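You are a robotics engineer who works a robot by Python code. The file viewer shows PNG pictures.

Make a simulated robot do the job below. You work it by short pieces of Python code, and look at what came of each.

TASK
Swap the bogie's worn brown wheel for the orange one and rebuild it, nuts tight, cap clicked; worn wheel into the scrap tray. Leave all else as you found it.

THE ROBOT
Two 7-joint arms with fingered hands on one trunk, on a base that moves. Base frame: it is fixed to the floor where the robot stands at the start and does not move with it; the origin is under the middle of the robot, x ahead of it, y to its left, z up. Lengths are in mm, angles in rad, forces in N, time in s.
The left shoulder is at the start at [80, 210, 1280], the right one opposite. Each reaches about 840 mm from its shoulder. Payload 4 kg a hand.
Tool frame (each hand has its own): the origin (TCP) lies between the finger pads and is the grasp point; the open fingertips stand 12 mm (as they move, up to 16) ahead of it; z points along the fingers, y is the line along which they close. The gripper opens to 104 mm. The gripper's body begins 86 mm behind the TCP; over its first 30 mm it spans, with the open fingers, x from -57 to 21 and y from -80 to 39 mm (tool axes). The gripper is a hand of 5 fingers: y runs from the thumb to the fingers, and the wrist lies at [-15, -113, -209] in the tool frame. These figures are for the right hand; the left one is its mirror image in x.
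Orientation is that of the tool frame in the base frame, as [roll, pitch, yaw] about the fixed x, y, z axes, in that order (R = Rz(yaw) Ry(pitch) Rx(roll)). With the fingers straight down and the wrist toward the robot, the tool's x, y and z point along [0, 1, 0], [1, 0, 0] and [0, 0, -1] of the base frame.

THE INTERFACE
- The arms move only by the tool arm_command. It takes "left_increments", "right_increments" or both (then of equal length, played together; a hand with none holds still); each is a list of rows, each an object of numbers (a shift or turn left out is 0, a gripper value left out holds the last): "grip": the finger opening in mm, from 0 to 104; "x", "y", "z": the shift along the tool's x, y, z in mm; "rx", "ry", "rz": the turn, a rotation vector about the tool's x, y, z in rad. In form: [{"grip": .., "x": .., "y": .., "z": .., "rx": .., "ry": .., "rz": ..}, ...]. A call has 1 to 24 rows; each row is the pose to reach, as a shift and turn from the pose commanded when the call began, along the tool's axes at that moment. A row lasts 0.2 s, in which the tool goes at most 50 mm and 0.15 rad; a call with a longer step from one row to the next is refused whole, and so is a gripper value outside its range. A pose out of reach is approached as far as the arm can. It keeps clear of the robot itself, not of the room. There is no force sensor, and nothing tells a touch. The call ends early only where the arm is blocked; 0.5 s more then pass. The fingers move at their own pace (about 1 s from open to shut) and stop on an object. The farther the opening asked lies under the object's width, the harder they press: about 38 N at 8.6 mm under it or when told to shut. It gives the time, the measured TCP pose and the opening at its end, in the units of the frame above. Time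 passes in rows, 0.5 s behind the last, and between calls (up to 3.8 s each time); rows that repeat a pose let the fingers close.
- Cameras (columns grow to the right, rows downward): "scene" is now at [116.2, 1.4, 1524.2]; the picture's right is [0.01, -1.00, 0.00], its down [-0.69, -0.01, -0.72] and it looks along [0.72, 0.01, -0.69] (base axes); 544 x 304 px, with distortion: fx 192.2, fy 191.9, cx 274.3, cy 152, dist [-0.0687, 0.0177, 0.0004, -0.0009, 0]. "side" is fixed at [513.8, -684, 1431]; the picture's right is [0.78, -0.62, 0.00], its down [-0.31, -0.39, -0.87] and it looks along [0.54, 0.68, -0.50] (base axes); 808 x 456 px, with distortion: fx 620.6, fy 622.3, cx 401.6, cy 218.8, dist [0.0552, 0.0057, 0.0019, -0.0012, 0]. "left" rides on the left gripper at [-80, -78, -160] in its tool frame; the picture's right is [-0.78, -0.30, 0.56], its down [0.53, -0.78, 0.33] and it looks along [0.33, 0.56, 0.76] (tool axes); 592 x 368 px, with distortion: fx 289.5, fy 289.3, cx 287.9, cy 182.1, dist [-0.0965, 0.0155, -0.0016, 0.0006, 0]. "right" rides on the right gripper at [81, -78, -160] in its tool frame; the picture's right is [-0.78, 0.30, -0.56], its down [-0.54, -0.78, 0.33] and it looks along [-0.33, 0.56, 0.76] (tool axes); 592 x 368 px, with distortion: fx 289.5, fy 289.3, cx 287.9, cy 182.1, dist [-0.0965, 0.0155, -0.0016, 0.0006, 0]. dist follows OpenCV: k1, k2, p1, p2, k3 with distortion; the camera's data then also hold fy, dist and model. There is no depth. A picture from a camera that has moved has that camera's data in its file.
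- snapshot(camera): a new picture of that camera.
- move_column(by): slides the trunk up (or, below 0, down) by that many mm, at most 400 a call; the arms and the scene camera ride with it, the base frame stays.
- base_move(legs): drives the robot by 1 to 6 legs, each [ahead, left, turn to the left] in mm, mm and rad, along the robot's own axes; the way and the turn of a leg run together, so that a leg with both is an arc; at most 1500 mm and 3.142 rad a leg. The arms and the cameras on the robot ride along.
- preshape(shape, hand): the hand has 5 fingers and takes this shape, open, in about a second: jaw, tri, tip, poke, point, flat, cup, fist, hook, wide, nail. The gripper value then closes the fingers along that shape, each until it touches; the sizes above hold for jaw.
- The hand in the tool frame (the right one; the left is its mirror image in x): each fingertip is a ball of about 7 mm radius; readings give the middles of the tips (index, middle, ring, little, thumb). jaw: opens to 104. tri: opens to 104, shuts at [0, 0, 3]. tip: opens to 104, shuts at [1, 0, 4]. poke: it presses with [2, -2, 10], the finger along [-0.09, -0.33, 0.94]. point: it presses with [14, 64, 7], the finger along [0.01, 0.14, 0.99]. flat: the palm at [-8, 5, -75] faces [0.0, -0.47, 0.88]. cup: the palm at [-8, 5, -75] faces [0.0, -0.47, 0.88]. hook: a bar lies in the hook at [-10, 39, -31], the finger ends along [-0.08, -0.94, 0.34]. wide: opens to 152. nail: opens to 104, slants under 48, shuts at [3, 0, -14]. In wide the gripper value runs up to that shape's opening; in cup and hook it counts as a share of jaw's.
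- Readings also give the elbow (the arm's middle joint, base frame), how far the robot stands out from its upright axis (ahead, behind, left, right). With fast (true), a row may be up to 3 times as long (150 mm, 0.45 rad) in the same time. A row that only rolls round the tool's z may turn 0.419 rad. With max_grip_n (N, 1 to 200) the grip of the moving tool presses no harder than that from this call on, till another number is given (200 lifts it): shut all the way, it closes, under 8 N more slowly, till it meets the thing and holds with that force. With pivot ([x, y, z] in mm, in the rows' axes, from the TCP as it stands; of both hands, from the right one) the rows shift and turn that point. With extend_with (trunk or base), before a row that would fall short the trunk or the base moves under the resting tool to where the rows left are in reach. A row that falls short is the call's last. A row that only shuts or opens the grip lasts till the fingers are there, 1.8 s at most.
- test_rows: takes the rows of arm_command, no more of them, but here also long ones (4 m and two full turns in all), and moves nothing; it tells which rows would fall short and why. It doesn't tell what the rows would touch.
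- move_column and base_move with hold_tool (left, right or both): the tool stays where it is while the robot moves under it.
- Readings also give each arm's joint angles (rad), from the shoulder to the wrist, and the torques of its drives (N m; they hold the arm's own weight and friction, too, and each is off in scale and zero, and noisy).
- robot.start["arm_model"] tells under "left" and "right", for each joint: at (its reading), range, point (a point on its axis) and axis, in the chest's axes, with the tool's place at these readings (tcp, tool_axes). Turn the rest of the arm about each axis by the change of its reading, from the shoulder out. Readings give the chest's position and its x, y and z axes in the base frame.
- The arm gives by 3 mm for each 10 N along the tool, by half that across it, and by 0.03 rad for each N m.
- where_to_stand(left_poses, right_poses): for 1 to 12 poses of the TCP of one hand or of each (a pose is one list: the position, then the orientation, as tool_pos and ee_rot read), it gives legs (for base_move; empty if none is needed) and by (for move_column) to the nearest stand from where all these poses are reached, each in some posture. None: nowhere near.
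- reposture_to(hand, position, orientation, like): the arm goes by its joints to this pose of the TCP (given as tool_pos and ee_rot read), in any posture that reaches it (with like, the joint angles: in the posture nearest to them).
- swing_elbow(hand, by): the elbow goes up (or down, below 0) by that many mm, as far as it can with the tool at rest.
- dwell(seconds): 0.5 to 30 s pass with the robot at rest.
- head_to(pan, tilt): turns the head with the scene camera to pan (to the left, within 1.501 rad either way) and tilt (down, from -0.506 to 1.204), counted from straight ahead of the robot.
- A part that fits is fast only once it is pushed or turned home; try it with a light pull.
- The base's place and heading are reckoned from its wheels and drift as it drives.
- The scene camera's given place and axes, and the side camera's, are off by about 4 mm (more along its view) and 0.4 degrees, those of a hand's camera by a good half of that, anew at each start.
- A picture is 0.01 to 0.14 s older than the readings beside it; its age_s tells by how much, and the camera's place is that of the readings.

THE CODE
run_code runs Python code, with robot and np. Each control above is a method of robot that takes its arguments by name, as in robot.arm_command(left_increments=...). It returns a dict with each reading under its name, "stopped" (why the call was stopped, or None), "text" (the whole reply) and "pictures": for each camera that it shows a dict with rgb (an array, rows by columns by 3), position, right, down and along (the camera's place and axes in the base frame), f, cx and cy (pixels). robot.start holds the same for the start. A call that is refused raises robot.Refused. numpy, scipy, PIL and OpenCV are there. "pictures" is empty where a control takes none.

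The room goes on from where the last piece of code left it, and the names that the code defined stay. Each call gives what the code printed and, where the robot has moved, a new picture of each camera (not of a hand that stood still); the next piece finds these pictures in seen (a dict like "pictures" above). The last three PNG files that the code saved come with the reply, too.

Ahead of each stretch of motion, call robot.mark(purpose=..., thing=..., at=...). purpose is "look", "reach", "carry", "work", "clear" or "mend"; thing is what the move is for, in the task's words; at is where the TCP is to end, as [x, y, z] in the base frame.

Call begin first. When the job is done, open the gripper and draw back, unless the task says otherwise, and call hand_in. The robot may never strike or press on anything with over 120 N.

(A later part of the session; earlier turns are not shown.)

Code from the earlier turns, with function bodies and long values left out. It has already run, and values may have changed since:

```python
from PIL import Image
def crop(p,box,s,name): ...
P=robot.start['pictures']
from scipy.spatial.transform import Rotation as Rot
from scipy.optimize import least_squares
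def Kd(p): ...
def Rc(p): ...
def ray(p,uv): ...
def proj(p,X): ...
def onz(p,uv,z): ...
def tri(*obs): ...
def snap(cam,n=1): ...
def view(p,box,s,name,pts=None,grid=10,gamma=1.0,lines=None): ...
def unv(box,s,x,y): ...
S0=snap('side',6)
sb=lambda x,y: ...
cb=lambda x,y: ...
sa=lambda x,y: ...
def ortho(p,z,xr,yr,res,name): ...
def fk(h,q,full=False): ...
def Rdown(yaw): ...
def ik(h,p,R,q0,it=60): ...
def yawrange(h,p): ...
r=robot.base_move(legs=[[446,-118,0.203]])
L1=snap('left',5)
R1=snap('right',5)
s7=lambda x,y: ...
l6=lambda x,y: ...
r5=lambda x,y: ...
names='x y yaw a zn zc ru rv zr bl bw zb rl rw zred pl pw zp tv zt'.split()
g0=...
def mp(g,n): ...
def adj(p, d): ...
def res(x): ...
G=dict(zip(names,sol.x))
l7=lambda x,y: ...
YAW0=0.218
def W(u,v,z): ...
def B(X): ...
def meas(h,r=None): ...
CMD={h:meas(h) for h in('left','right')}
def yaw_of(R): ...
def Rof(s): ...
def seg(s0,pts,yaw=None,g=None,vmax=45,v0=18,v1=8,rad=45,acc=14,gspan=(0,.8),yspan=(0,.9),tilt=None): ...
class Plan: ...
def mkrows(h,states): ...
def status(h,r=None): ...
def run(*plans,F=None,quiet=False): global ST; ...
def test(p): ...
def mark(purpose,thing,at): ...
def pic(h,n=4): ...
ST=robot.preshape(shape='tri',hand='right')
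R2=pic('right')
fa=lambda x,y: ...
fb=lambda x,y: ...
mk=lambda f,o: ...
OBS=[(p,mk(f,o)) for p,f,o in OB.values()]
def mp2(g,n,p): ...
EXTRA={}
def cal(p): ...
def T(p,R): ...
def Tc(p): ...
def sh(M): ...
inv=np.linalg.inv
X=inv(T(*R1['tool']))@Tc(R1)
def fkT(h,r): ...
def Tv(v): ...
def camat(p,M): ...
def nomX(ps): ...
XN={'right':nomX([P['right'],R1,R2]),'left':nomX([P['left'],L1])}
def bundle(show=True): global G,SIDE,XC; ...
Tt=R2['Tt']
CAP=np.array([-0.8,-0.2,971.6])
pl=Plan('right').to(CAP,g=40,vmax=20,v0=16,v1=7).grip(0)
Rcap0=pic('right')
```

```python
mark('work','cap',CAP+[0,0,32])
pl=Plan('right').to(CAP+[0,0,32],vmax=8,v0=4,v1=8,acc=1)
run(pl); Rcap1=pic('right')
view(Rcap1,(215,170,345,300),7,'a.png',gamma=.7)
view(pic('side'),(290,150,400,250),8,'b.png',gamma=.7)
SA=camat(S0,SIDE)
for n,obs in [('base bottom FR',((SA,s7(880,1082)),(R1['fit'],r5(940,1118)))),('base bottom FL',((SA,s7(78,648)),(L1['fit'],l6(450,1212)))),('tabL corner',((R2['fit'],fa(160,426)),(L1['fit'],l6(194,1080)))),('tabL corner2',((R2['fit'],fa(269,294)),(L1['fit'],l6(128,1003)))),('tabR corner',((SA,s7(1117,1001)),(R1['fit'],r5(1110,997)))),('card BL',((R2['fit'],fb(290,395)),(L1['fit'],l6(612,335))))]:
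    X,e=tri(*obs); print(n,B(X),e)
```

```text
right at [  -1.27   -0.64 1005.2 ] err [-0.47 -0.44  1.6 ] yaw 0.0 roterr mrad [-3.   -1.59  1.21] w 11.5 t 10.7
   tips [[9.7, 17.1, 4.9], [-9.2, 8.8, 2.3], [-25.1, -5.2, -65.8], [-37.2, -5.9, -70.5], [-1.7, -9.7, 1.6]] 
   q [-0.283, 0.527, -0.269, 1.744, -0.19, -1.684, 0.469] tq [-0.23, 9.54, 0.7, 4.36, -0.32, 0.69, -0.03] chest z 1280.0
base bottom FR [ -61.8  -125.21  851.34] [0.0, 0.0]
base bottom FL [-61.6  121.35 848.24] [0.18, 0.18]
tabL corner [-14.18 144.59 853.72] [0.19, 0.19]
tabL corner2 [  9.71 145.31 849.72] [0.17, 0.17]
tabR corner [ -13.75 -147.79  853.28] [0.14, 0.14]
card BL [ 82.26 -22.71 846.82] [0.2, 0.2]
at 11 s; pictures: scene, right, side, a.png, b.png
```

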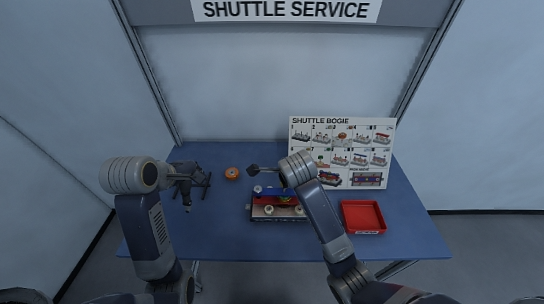

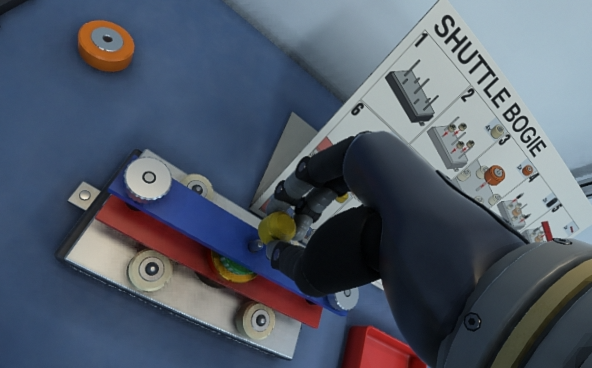

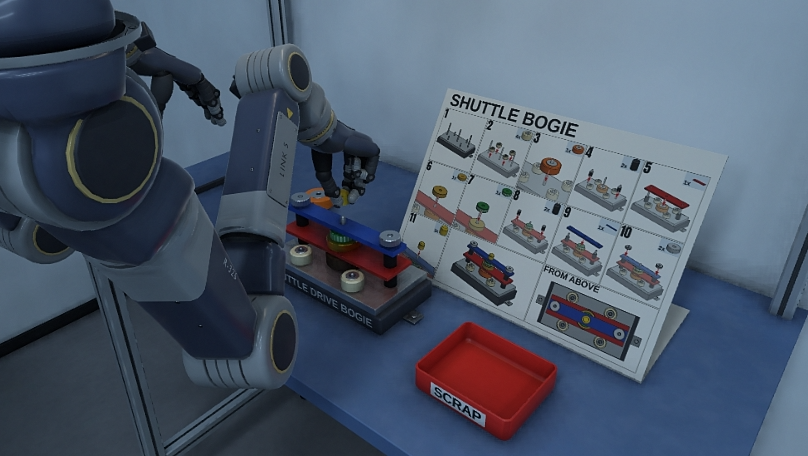

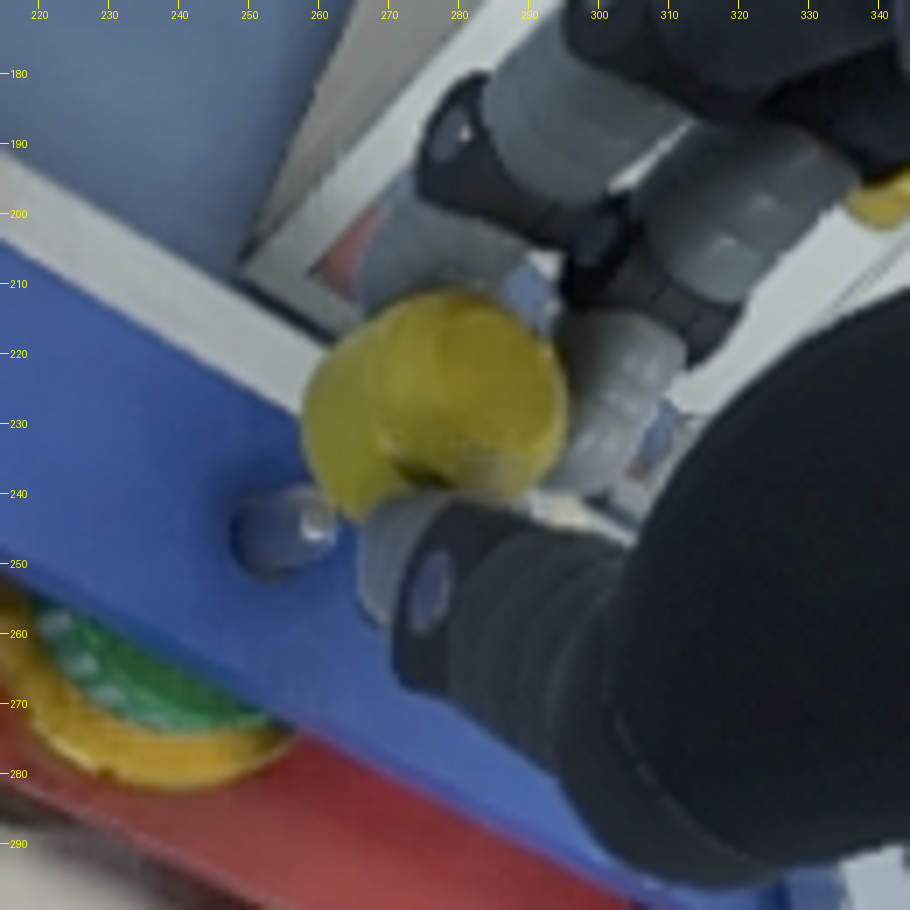

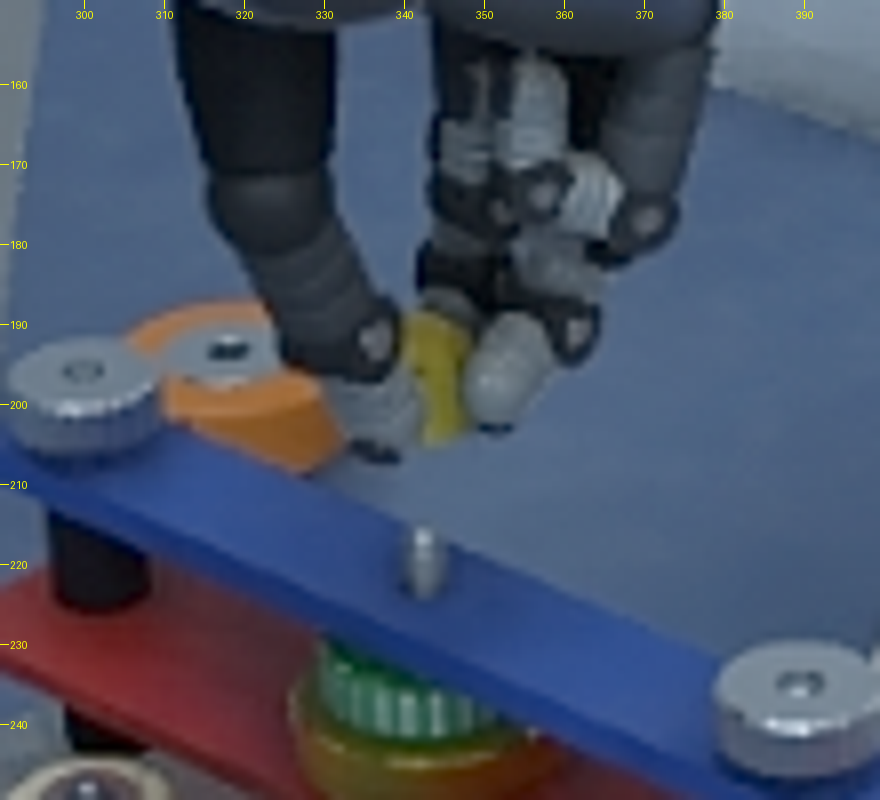

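```python
ZT=850.
CAPT=np.array([-135,-50,ZT+13.0])
mark('carry','cap',CAPT)
pl=Plan('right').to((-135,-50,1003),CAPT,rad=75,v0=14,v1=4,acc=11)
run(pl,F=6); Rcap2=pic('right')
view(Rcap2,(215,170,345,300),7,'a.png',gamma=.7)
S_=pic('side'); print(proj(SA,W(*CAPT))); view(S_,(200,220,400,380),5,'b.png',gamma=.7)
```

```text
right at [-133.65  -50.8   862.4 ] err [ 1.35 -0.8  -0.6 ] yaw 0.0 roterr mrad [-5.   -0.59 -0.79] w 14.4 t 13.1
   tips [[7.7, 14.9, 3.9], [-9.1, 11.7, 2.9], [-25.1, -5.2, -65.8], [-37.2, -5.9, -70.5], [0.4, -14.2, 3.2]] 
   q [-0.237, -0.209, -0.283, 1.984, -0.374, -1.211, 0.517] tq [-0.4, 2.01, -0.37, 6.13, -0.42, 0.72, -0.02] chest z 1279.0
[[304.24 331.8 ]]
at 13 s; pictures: scene, right, side, a.png, b.png
```

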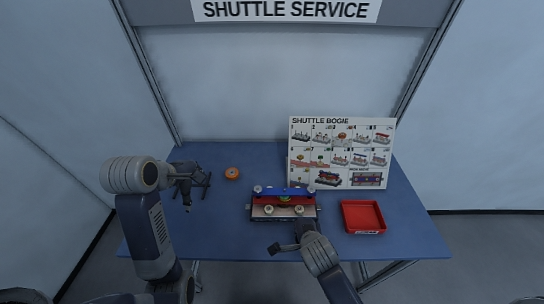

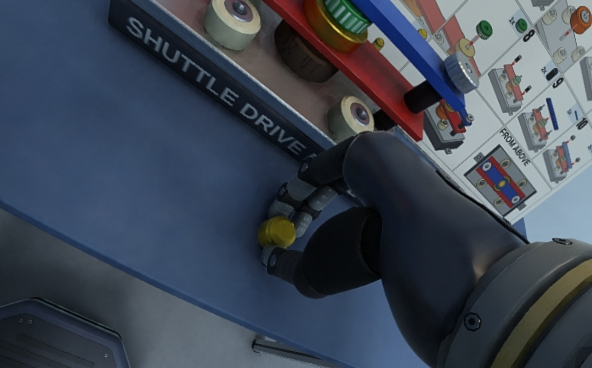

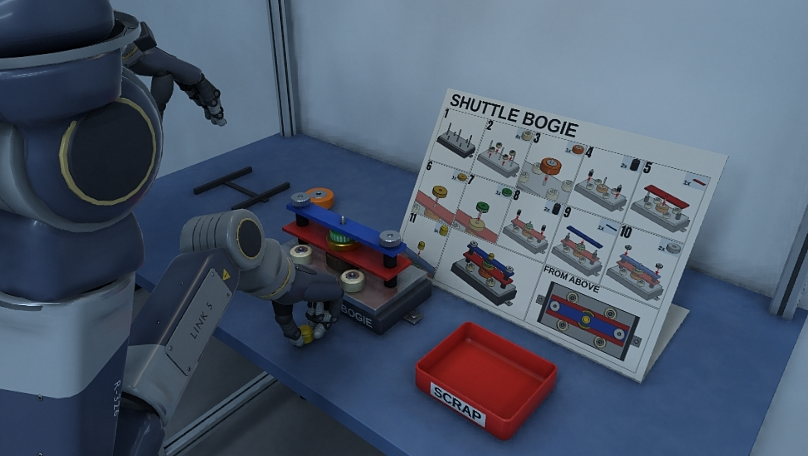

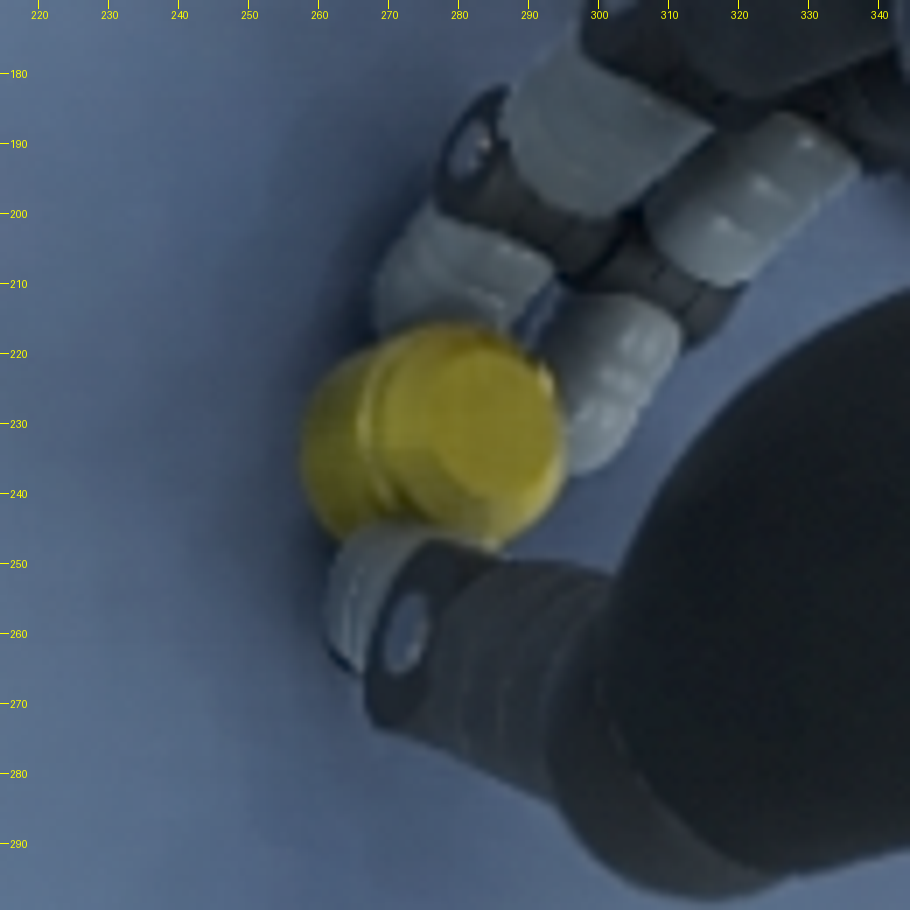

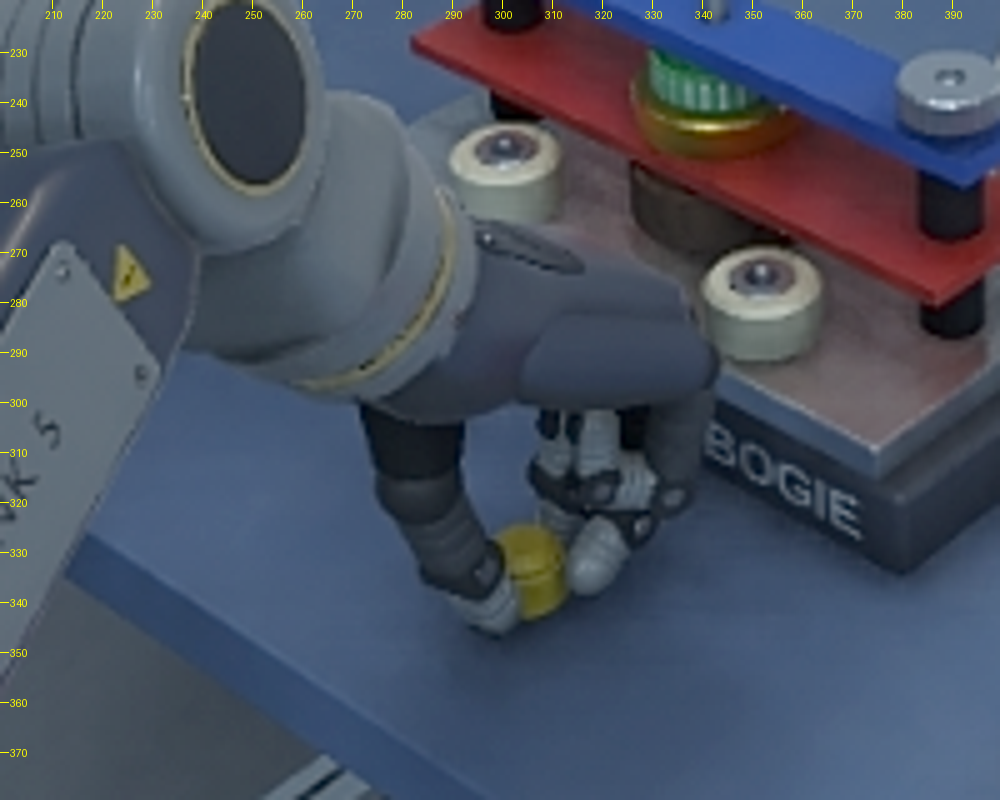

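```python
NUTR=np.array([-0.9,-93.3,971.6])
mark('clear','cap',CAPT+[0,0,40])
run(Plan('right').grip(40),quiet=True)
Rcap3=pic('right')
mark('reach','right nut',NUTR+[0,0,30])
pl=Plan('right').to((-135,-55,1015),NUTR+[0,0,48],NUTR+[0,0,30],yaw=-1.5,g=50,rad=[90,25],yspan=(.15,1),v0=14)
print(len(pl.rows)); test(pl)
run(pl); R3=pic('right')
a=view(Rcap2,(245,200,315,270),8,None,gamma=.7); b=view(Rcap3,(245,200,315,270),8,None,gamma=.7)
def cat(ims,name):
    im=Image.new('RGB',(sum(i.width for i in ims),max(i.height for i in ims))); x=0
    for i in ims: im.paste(i,(x,0)); x+=i.width
    im.save(name)
cat([a,b],'a.png')
```

```text
13
every row is in reach
right fingertips at the last pose, as now bent (base frame): [[983.0, -108.0, 998.0], [967.0, -113.0, 998.0], [942.0, -85.0, 1059.0], [930.0, -87.0, 1065.0], [960.0, -58.0, 999.0]]
right at [  -0.89  -91.88 1000.8 ] err [ 0.01  1.42 -0.8 ] yaw -1.5 roterr mrad [-1.73  1.88 -1.79] w 48.6 t 18.2
   tips [[8.2, 31.6, 4.1], [-9.1, 31.8, 3.7], [-25.0, -7.4, -54.9], [-37.1, -7.7, -61.6], [-0.4, -31.6, 2.9]] 
   q [-0.922, 0.913, 0.801, 1.312, -1.342, -1.873, 1.33] tq [-0.71, 11.54, -3.34, 3.8, -0.93, 0.32, -0.04] chest z 1279.1
at 18 s; pictures: scene, right, side, a.png
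```

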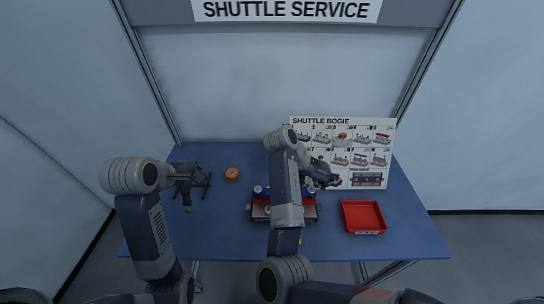

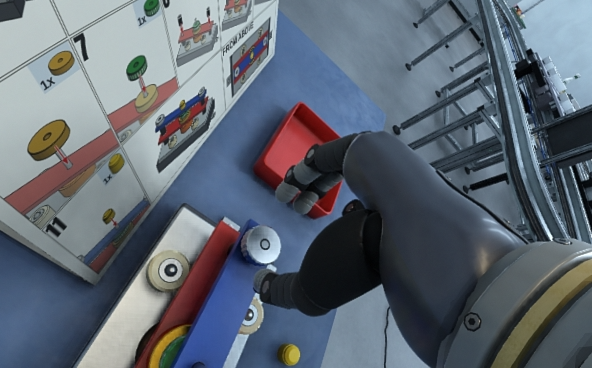

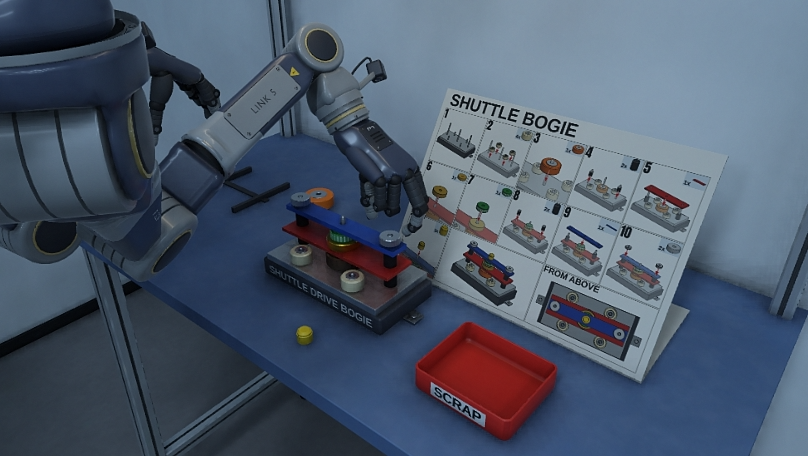

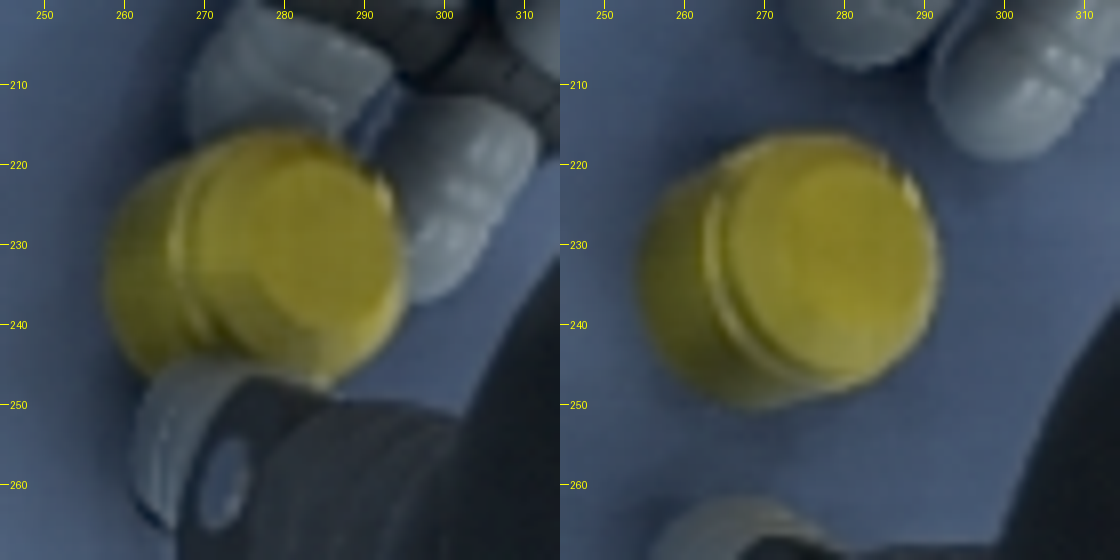

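```python
view(R3,(130,190,330,368),6,'a.png',gamma=.8)
S3=pic('side',6); view(S3,(280,170,420,360),6,'b.png',gamma=.7)
```

```text
at 18 s; pictures: a.png, b.png
```

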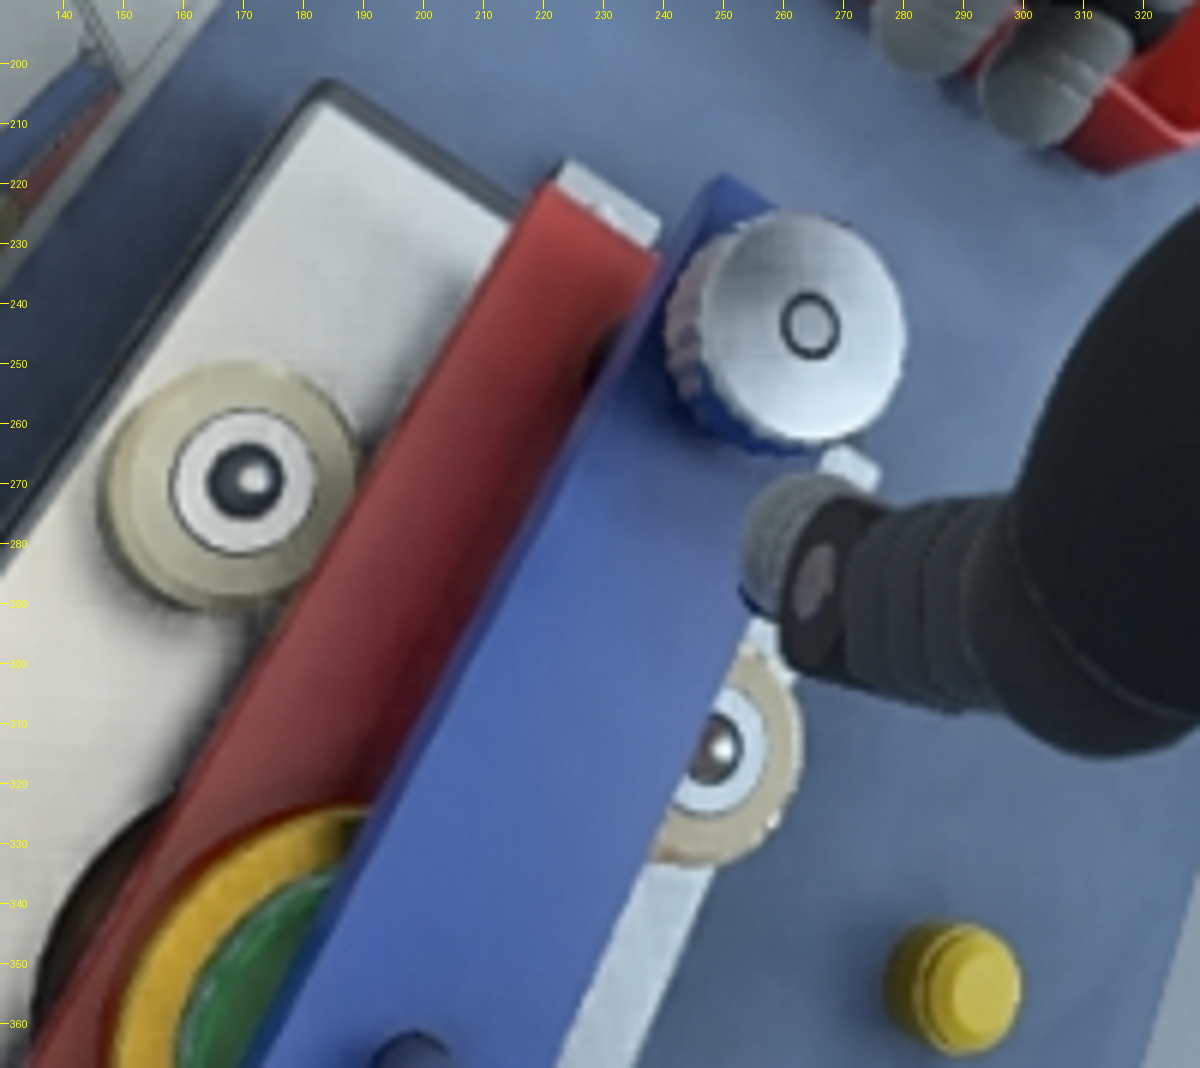

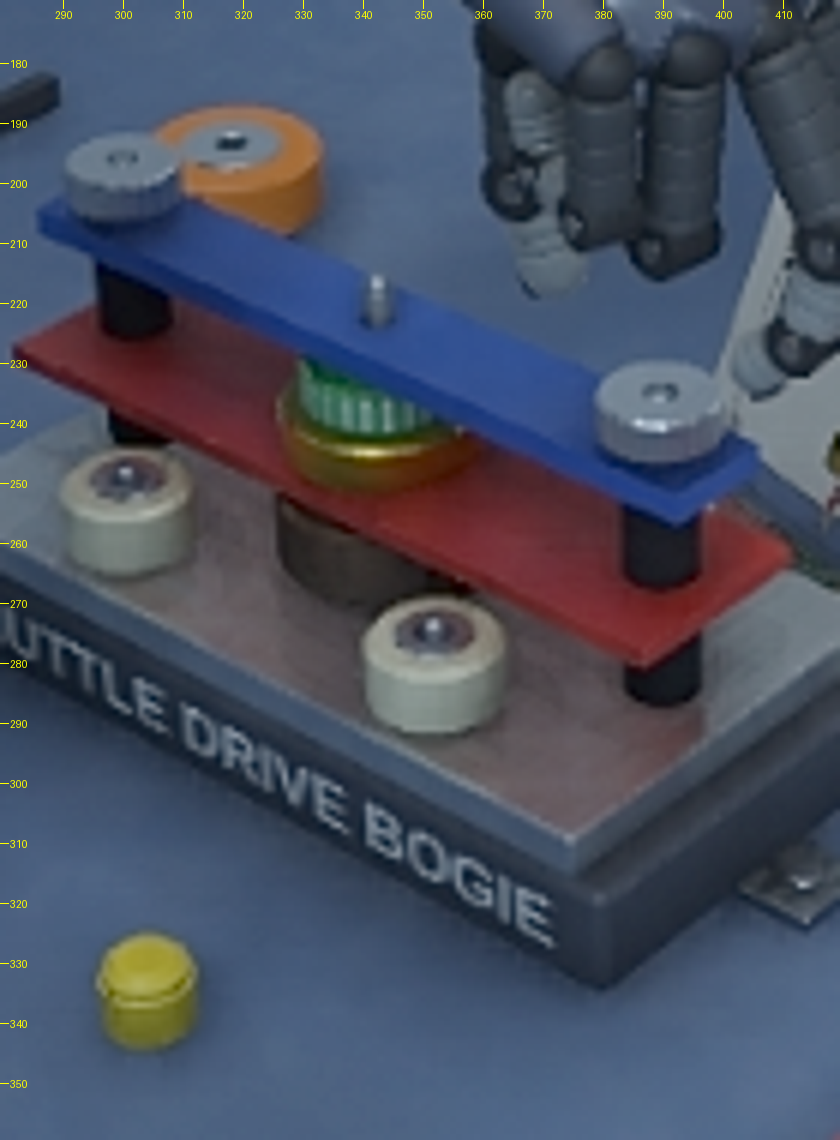

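```python
f3=lambda x,y:unv((130,190),6,x,y); s6=lambda x,y:unv((280,170),6,x,y)
OBS.append((R3,mk(f3,dict(nutR=(810,325),rollBR=(246,481),rollR=(710,749),pBR=(325,101),rBR=(551,178),bBR=(726,174),capT=(980,990),tip1=(1024,101)))))
OBS[0][1]['capT']=s6(149,958); OBS[0][1]['orange']=s7(446,95); OBS[1][1]['orange']=l7(790,217)
for n,v in dict(capT=(-135,-47,868),orange=(158,224,870)).items():
    for a,x in zip('uvz',v): names.append(n+a); g0[n+a]=x
    EXTRA[n]=(lambda n:(lambda g:(g[n+'u'],g[n+'v'],g[n+'z'])))(n)
def darkblob(p,uv,r=5):
    g=p['rgb'].astype(float).mean(2); u,v=int(round(uv[0])),int(round(uv[1])); a=g[v-r:v+r+1,u-r:u+r+1]
    w=np.clip((a.min()+np.percentile(a,80))/2+10-a,0,None); Y,X=np.mgrid[v-r:v+r+1,u-r:u+r+1]; return ((w*X).sum()/w.sum(),(w*Y).sum()/w.sum())
OBS[3][1]['orange']=darkblob(R2,(106,41)); print(OBS[3][1]['orange'])
OBS.append((Rcap3,dict(capT=unv((245,200),8,843-560,252))))
bundle()
Tt=R3['Tt']; print('tool true',B(Tt[:3,3]),'nut in tool',Tt[:3,:3].T@(mp(G,'nutR')-Tt[:3,3]),'nut B',B(mp(G,'nutR')))
for p,o in OBS[1:]: print(p['hand'],B(p['Tt'][:3,3]))
```

```text
(np.float64(106.63051271363068), np.float64(40.904293455606506))
x=946.28±0.5 y=5.90±0.5 yaw=0.22±0.0 a=92.02±0.3 zn=974.57±0.8 zc=979.62±0.8 ru=39.93±0.2 rv=53.82±0.2 zr=911.63±0.9 bl=109.54±0.3 bw=15.20±0.1 zb=959.87±0.8 rl=109.88±0.3 rw=27.58±0.2 zred=924.11±0.9 pl=114.00±0.3 pw=58.78±0.2 zp=890.21±0.9 tv=136.71±0.5 zt=855.54±1.1 capTu=-131.10±0.5 capTv=-46.83±0.5 capTz=866.67±1.0 orangeu=157.04±1.5 orangev=222.88±1.0 orangez=872.39±1.9
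centre in B [-3.39  0.04  0.  ] yaw rel mrad 0.00646078301186348 2.420165919588816
[[-0.39 -4.05  5.72 -2.88 -4.66 -5.68]
 [-0.73  0.3  -2.52  1.38  6.01  4.49]
 [ 0.79  0.16 -2.9  -1.87 -1.8  -0.69]]
[{}, {}, {}, {'bBL': (-0.8, -0.1), 'cap': (-0.4, -0.8), 'tip4': (0.2, 2.2)}, {'tip1': (2.0, -1.9)}, {}]
tool true [  -0.98  -92.37 1001.76] nut in tool [-2.36 -0.58 27.2 ] nut B [ -3.39 -91.98 974.57]
left [ -70.49  263.78 1063.58]
right [ -94.43 -159.31 1022.41]
right [  -2.71   -0.22 1007.64]
right [  -0.98  -92.37 1001.76]
right [-134.18  -51.14  863.19]
at 18 s; pictures: none, as the robot has not moved
```

```python
NUTR=np.array([-2.8,-92.8,972.4])
mark('reach','right nut',NUTR)
run(Plan('right').to(NUTR,g=42,vmax=16,v0=14,v1=6).grip(0),F=38)
Rn0=pic('right')
pl=Plan('right').turn(-1.3,w=.1).turn(2.0,w=.28); test(pl)
view(Rn0,(225,180,335,290),8,'a.png',gamma=.8)
```

```text
right at [ -2.9  -92.15 973.6 ] err [-0.1   0.65  1.2 ] yaw -1.5 roterr mrad [0.45 2.04 2.2 ] w 23.0 t 20.3
   tips [[9.2, 16.5, 3.8], [-9.3, 15.1, 3.6], [-24.9, -6.5, -57.5], [-36.3, -8.2, -64.3], [0.7, -19.9, 2.7]] 
   q [-0.951, 0.873, 0.857, 1.297, -1.323, -1.819, 1.377] tq [-0.27, 10.19, -3.07, 3.5, -1.0, 0.32, 0.06] chest z 1278.7
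right hand would fall short: row 13, 14 (row 13: joint 6, 7 at its end (1 is at the shoulder); short by 2.0 mm and 1.344 rad; another posture of the arm reaches the last pose; with extend_with the robot looks for a place from which the rows are in reach)
right fingertips at the last pose, as now bent (base frame): [[949.0, -77.0, 969.0], [964.0, -67.0, 970.0], [990.0, -75.0, 1030.0], [999.0, -69.0, 1037.0], [978.0, -101.0, 971.0]]
at 20 s; pictures: scene, right, side, a.png
```

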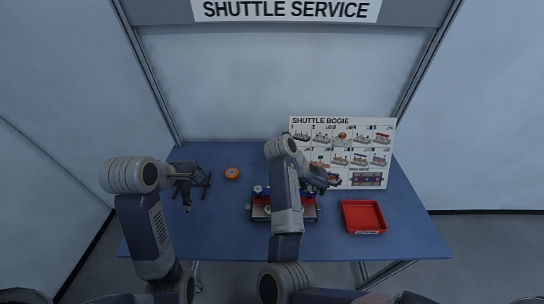

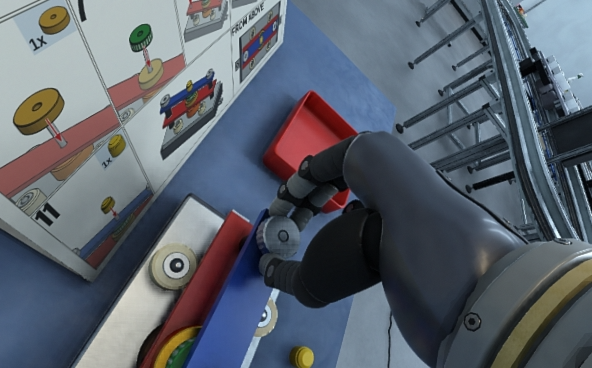

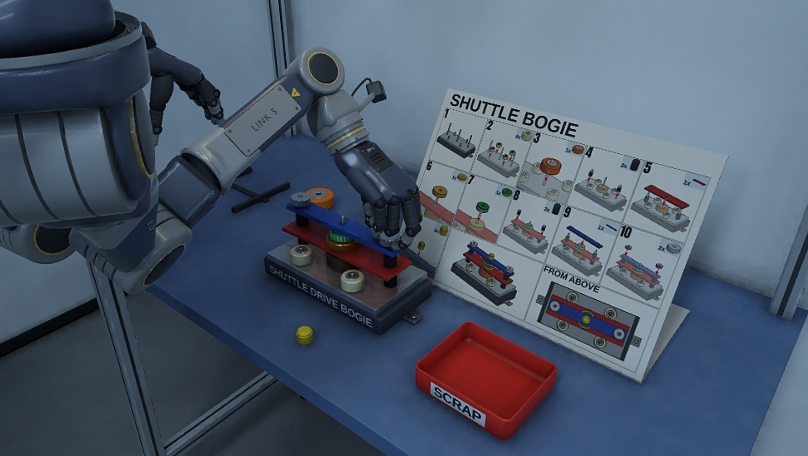

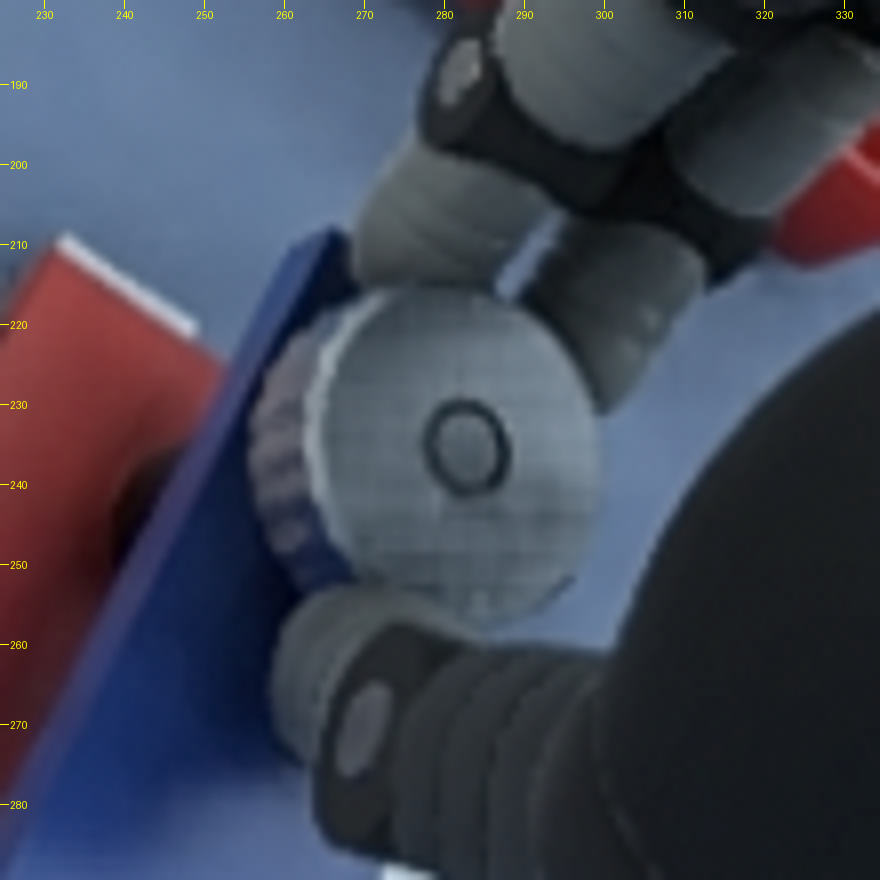

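```python
def mkrows(h,states):
    p0,R0=CMD[h]; rows=[]; wp=np.zeros(3)
    for s in states:
        d=R0.T@(W(*s['p'])-p0); w=Rot.from_matrix(R0.T@Rof(s)).as_rotvec(); n=np.linalg.norm(w)
        if n>1e-6: w=min([w*(1+2*np.pi*k/n) for k in(-1,0,1)],key=lambda a:np.linalg.norm(a-wp))
        wp=w
        rows.append(dict(grip=float(np.clip(s['g'],0,104)),x=float(d[0]),y=float(d[1]),z=float(d[2]),rx=float(w[0]),ry=float(w[1]),rz=float(w[2])))
    return rows
for y in (2.0,2.4,2.8):
    pl=Plan('right').turn(-1.3,w=.1).turn(y,w=.28); test(pl)
print([l for l in ST['text'].split('\n') if 'allow' in l])
```

```text
every row is in reach
right fingertips at the last pose, as now bent (base frame): [[949.0, -77.0, 969.0], [964.0, -67.0, 970.0], [990.0, -75.0, 1030.0], [999.0, -69.0, 1037.0], [978.0, -101.0, 971.0]]
every row is in reach
right fingertips at the last pose, as now bent (base frame): [[948.0, -85.0, 969.0], [958.0, -69.0, 970.0], [985.0, -66.0, 1030.0], [991.0, -57.0, 1037.0], [983.0, -95.0, 971.0]]
every row is in reach
right fingertips at the last pose, as now bent (base frame): [[949.0, -92.0, 969.0], [952.0, -74.0, 970.0], [976.0, -61.0, 1030.0], [978.0, -50.0, 1037.0], [986.0, -87.0, 971.0]]
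["right joints allow a turn about the tool's z of: [1.571, -5.061]"]
at 20 s; pictures: scene, side
```

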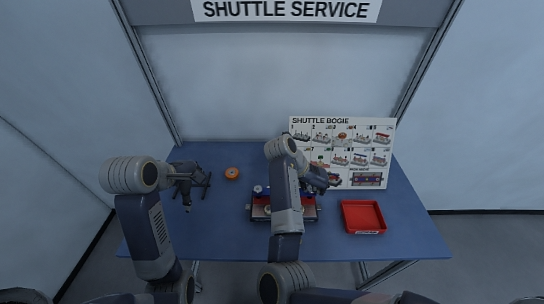

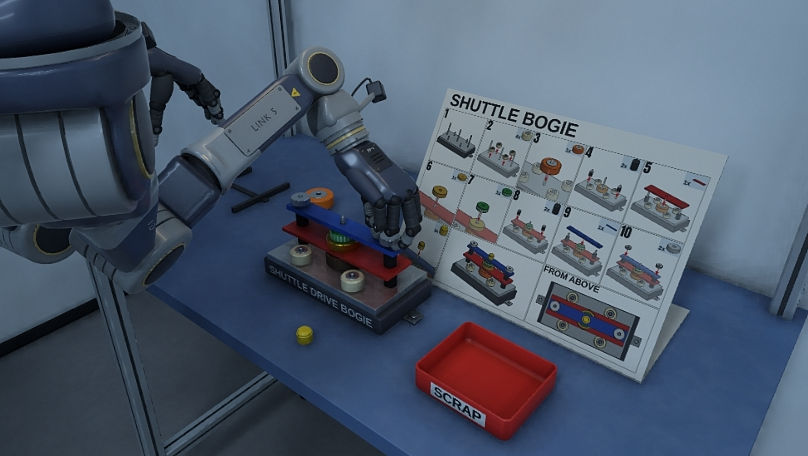

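```python
mark('work','right nut',NUTR)
run(Plan('right').turn(-1.3,w=.1).turn(2.3,w=.28))
Rn1=pic('right')
cat([view(Rn0,(245,200,315,270),8,None,gamma=.8),view(Rn1,(245,200,315,270),8,None,gamma=.8)],'a.png')
S_=pic('side'); cat([view(S3,(360,205,420,275),9,None,gamma=.7),view(S_,(360,205,420,275),9,None,gamma=.7)],'b.png')
```

```text
right at [ -8.94 -83.34 973.  ] err [-6.14  9.46  0.6 ] yaw 2.3 roterr mrad [ 7.64  2.88 14.4 ] w 8.6 t 24.2
   tips [[7.8, 6.9, 2.1], [-4.6, 11.9, 2.7], [-24.4, -4.3, -65.2], [-36.7, -4.6, -69.9], [-9.3, 8.5, -8.2]] 
   q [0.26, 0.991, -0.679, 0.951, 1.218, -2.016, -1.815] tq [4.85, 17.52, 3.63, 3.01, -1.51, 0.1, -0.15] chest z 1279.2
at 24 s; pictures: scene, right, left, side, a.png, b.png
```

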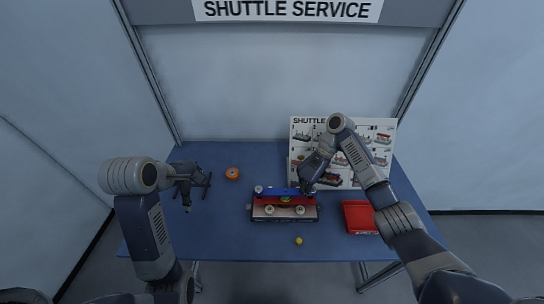

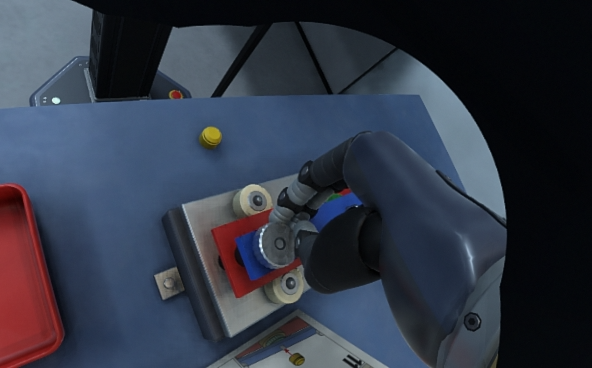

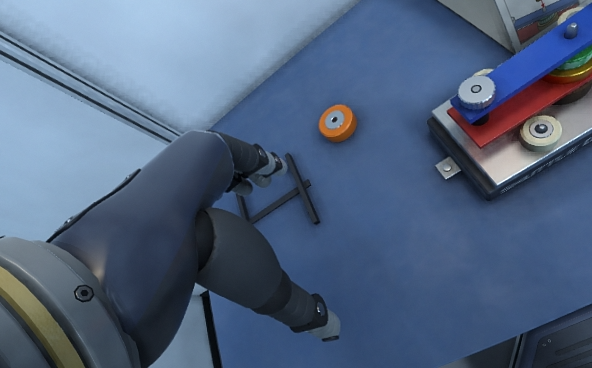

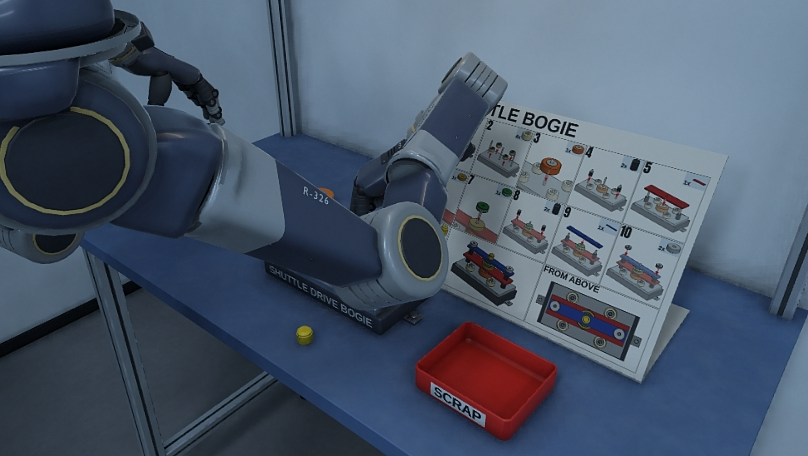

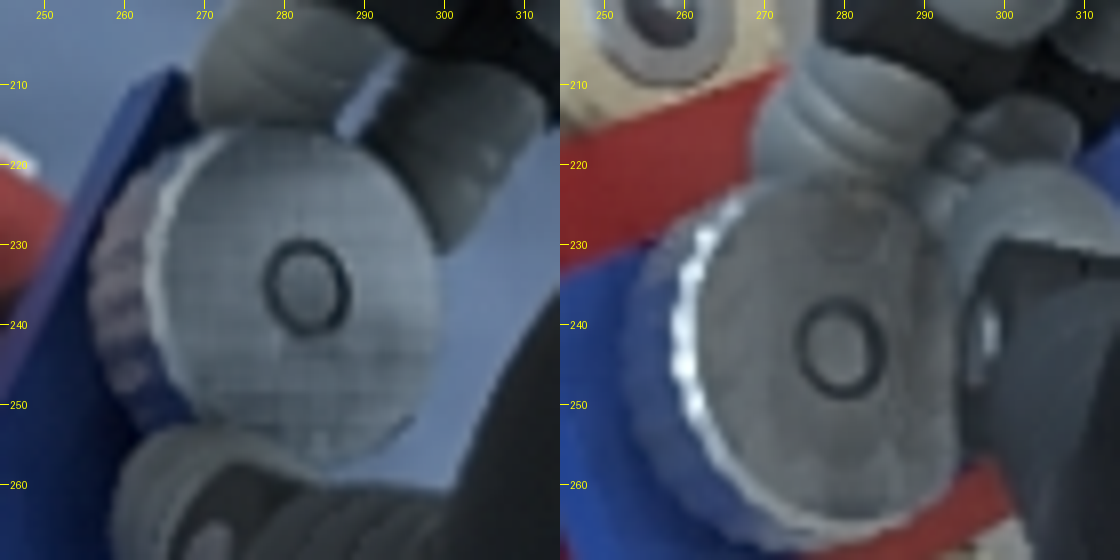

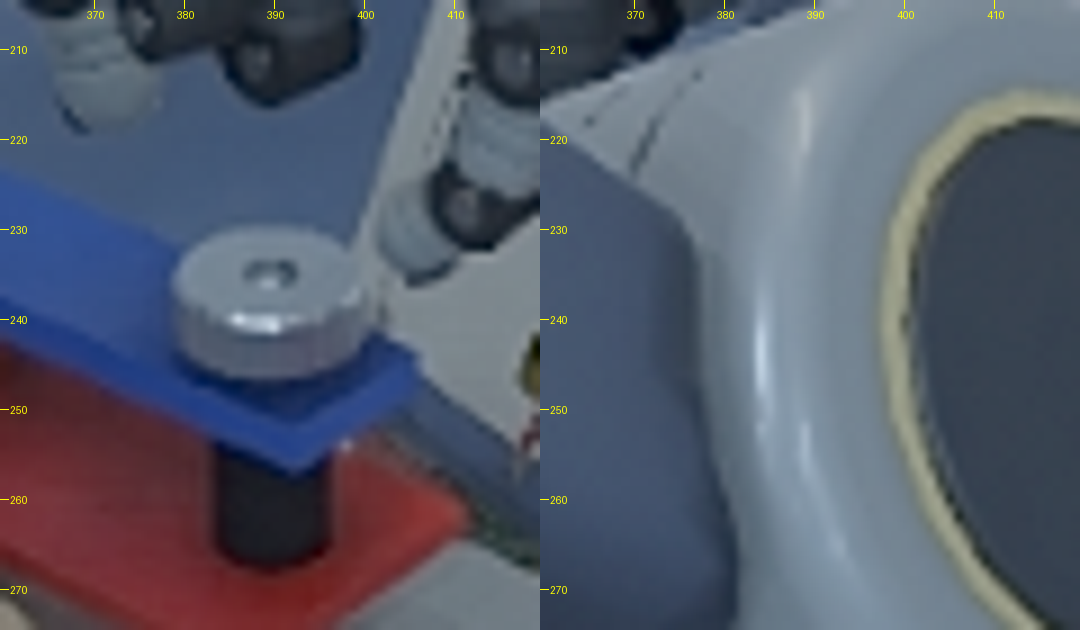

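```python
print(ST['text'])
view(Rn1,(140,110,380,368),4,'a.png',gamma=.8)
L_=pic('left'); cat([view(L1,(440,0,592,170),4,None),view(L_,(440,0,592,170),4,None)],'b.png')
print(sh(inv(Tc(L1))@Tc(L_)))
```

```text
t: 24.2
left_tool_pos: [818.8, 251.4, 1063.9]
left_ee_rot: [-3.142, 0.004, 1.779]
left_gripper_width: 103.7
left_shape: jaw
left_fingertips: [[-5.9, 58.6, 3.1], [10.8, 59.6, 4.4], [28.4, 59.6, -0.7], [43.4, 58.0, -18.3], [-0.3, -59.5, 2.3]]
left_joint angles: [0.234, 0.454, -0.077, 2.194, 0.14, -2.002, -0.054]
left_joint torques: [-0.46, 8.44, 0.05, 2.59, -0.01, 0.96, 0.08]
left_elbow: [587.2, 201.9, 998.9]
right_tool_pos: [958.9, -76.7, 973.0]
right_ee_rot: [3.134, 0.003, -2.18]
right_gripper_width: 8.6
right_shape: tri
right_fingertips: [[7.8, 6.9, 2.1], [-4.6, 11.9, 2.7], [-24.4, -4.3, -65.2], [-36.7, -4.6, -69.9], [-9.3, 8.5, -8.2]]
right_joint angles: [0.26, 0.991, -0.679, 0.951, 1.218, -2.016, -1.815]
right_joint torques: [4.85, 17.52, 3.63, 3.01, -1.51, 0.1, -0.15]
right_elbow: [812.3, -284.0, 1104.9]
right joints allow a turn about the tool's z of: [5.411, -1.396]
trunk travel left (down, up): [-655.0, 185.0]
robot x, y, heading: [448.5, -70.6, 0.211]
stands out: [643.0, 270.0, 300.0, 351.0]
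chest position: [447.9, -66.1, 1279.2]
chest axes: [[0.978, 0.2084, -0.0008], [-0.2084, 0.978, -0.0031], [0.0001, 0.0032, 1.0]]
head pan, tilt: [0.014, 0.764]
[-4.13  5.8  -2.91  4.53  1.96 -2.15]
at 24 s; pictures: a.png, b.png
```

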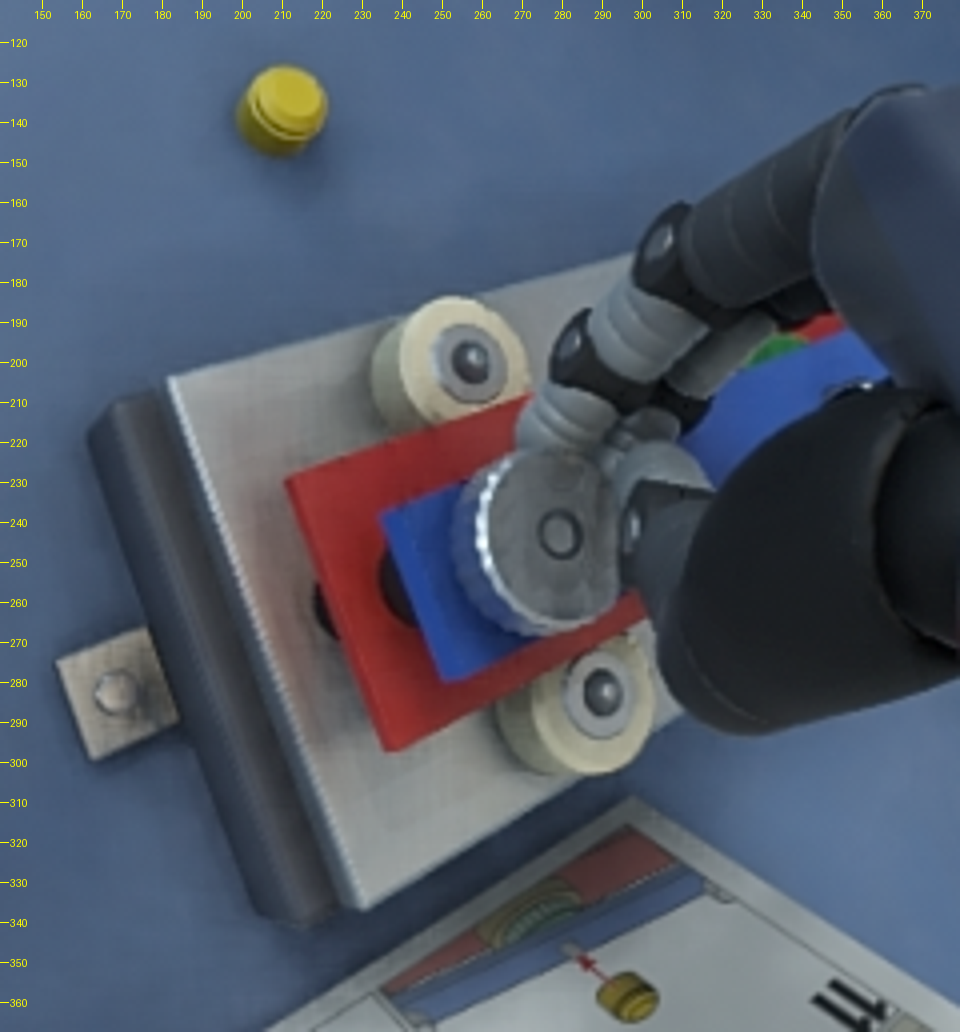

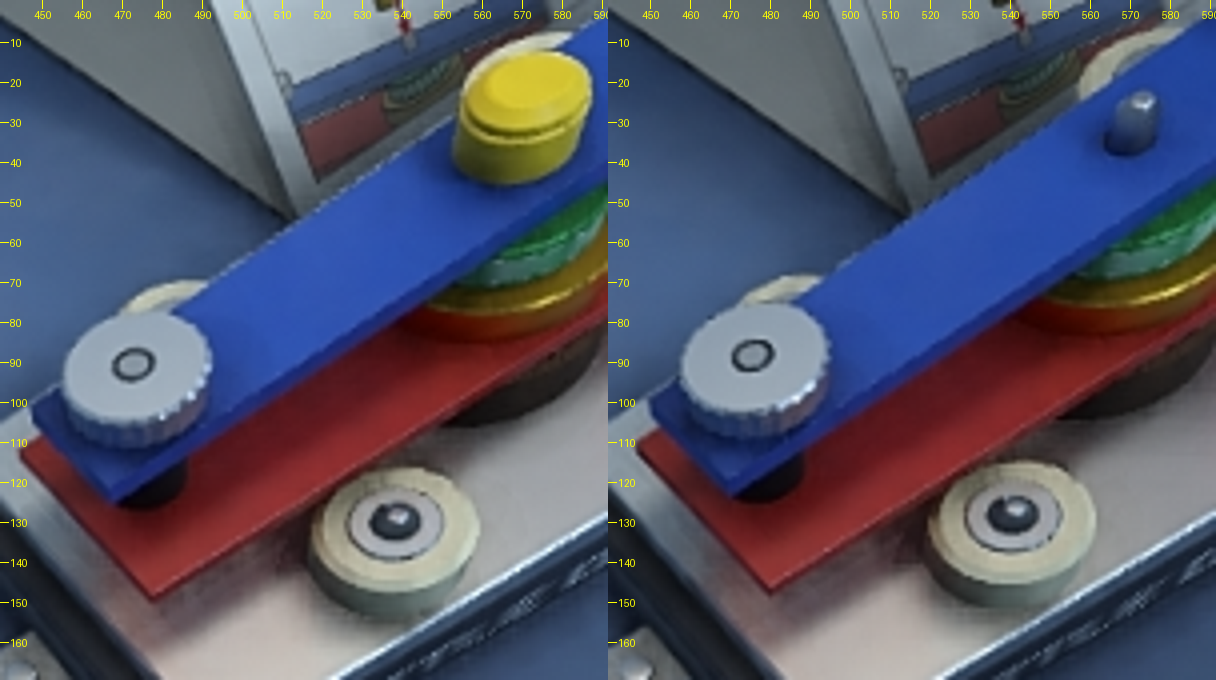

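```python
def pnp(p,o,Tp=None,sig=(1.5,3.),show=True):
    h=p['hand']; Tp=T(*p['tool']) if Tp is None else Tp; ks=list(o); pts=np.array([mp2(G,n,p) for n in ks]); uv=np.array([o[k] for k in ks])
    def f(e):
        q=camat(p,Tp@Tv(e)@XC[h]); return np.r_[((proj(q,pts)-uv)/.35).ravel(),e[:3]/sig[0],e[3:]*1e3/sig[1]]
    s=least_squares(f,np.zeros(6),x_scale=[1,1,1,.003,.003,.003],loss='soft_l1',f_scale=2.)
    p['Tt']=Tp@Tv(s.x); p['fit']=camat(p,p['Tt']@XC[h])
    if show: print('pnp tool at',B(p['Tt'][:3,3]),'res px',{k:np.round(v,1).tolist() for k,v in zip(ks,s.fun[:-6].reshape(-1,2)*.35)})
    return p['fit']
def height_on(q,uv,X):
    s=least_squares(lambda z:proj(q,[X[0],X[1],z[0]])[0]-uv,[X[2]]); return s.x[0],s.fun
f4=lambda x,y:unv((140,110),4,x,y)
q=pnp(Rn1,mk(f4,dict(rollR=(470,361),rollBR=(602,691),tabR=(115,692),pFR=(170,379),pBR=(363,907),rFR=(286,483),rBR=(392,751),bFR=(381,515),bBR=(452,682),capT=(298,95))),sig=(4,5))
print(height_on(q,unv((245,200),8,842-560,351),mp(G,'nutR')),G['zn'])
```

```text
pnp tool at [ -8.23 -83.46 973.24] res px {'rollR': [0.1, 0.6], 'rollBR': [-0.2, 0.6], 'tabR': [1.4, -0.2], 'pFR': [-0.7, 0.6], 'pBR': [-0.3, -0.3], 'rFR': [0.0, -0.6], 'rBR': [-0.6, 1.1], 'bFR': [1.2, -1.7], 'bBR': [0.2, -0.0], 'capT': [-0.3, -0.2]}
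(np.float64(979.1352084903565), array([0.28, 0.94])) 974.5665556392945
at 24 s; pictures: none, as the robot has not moved
```

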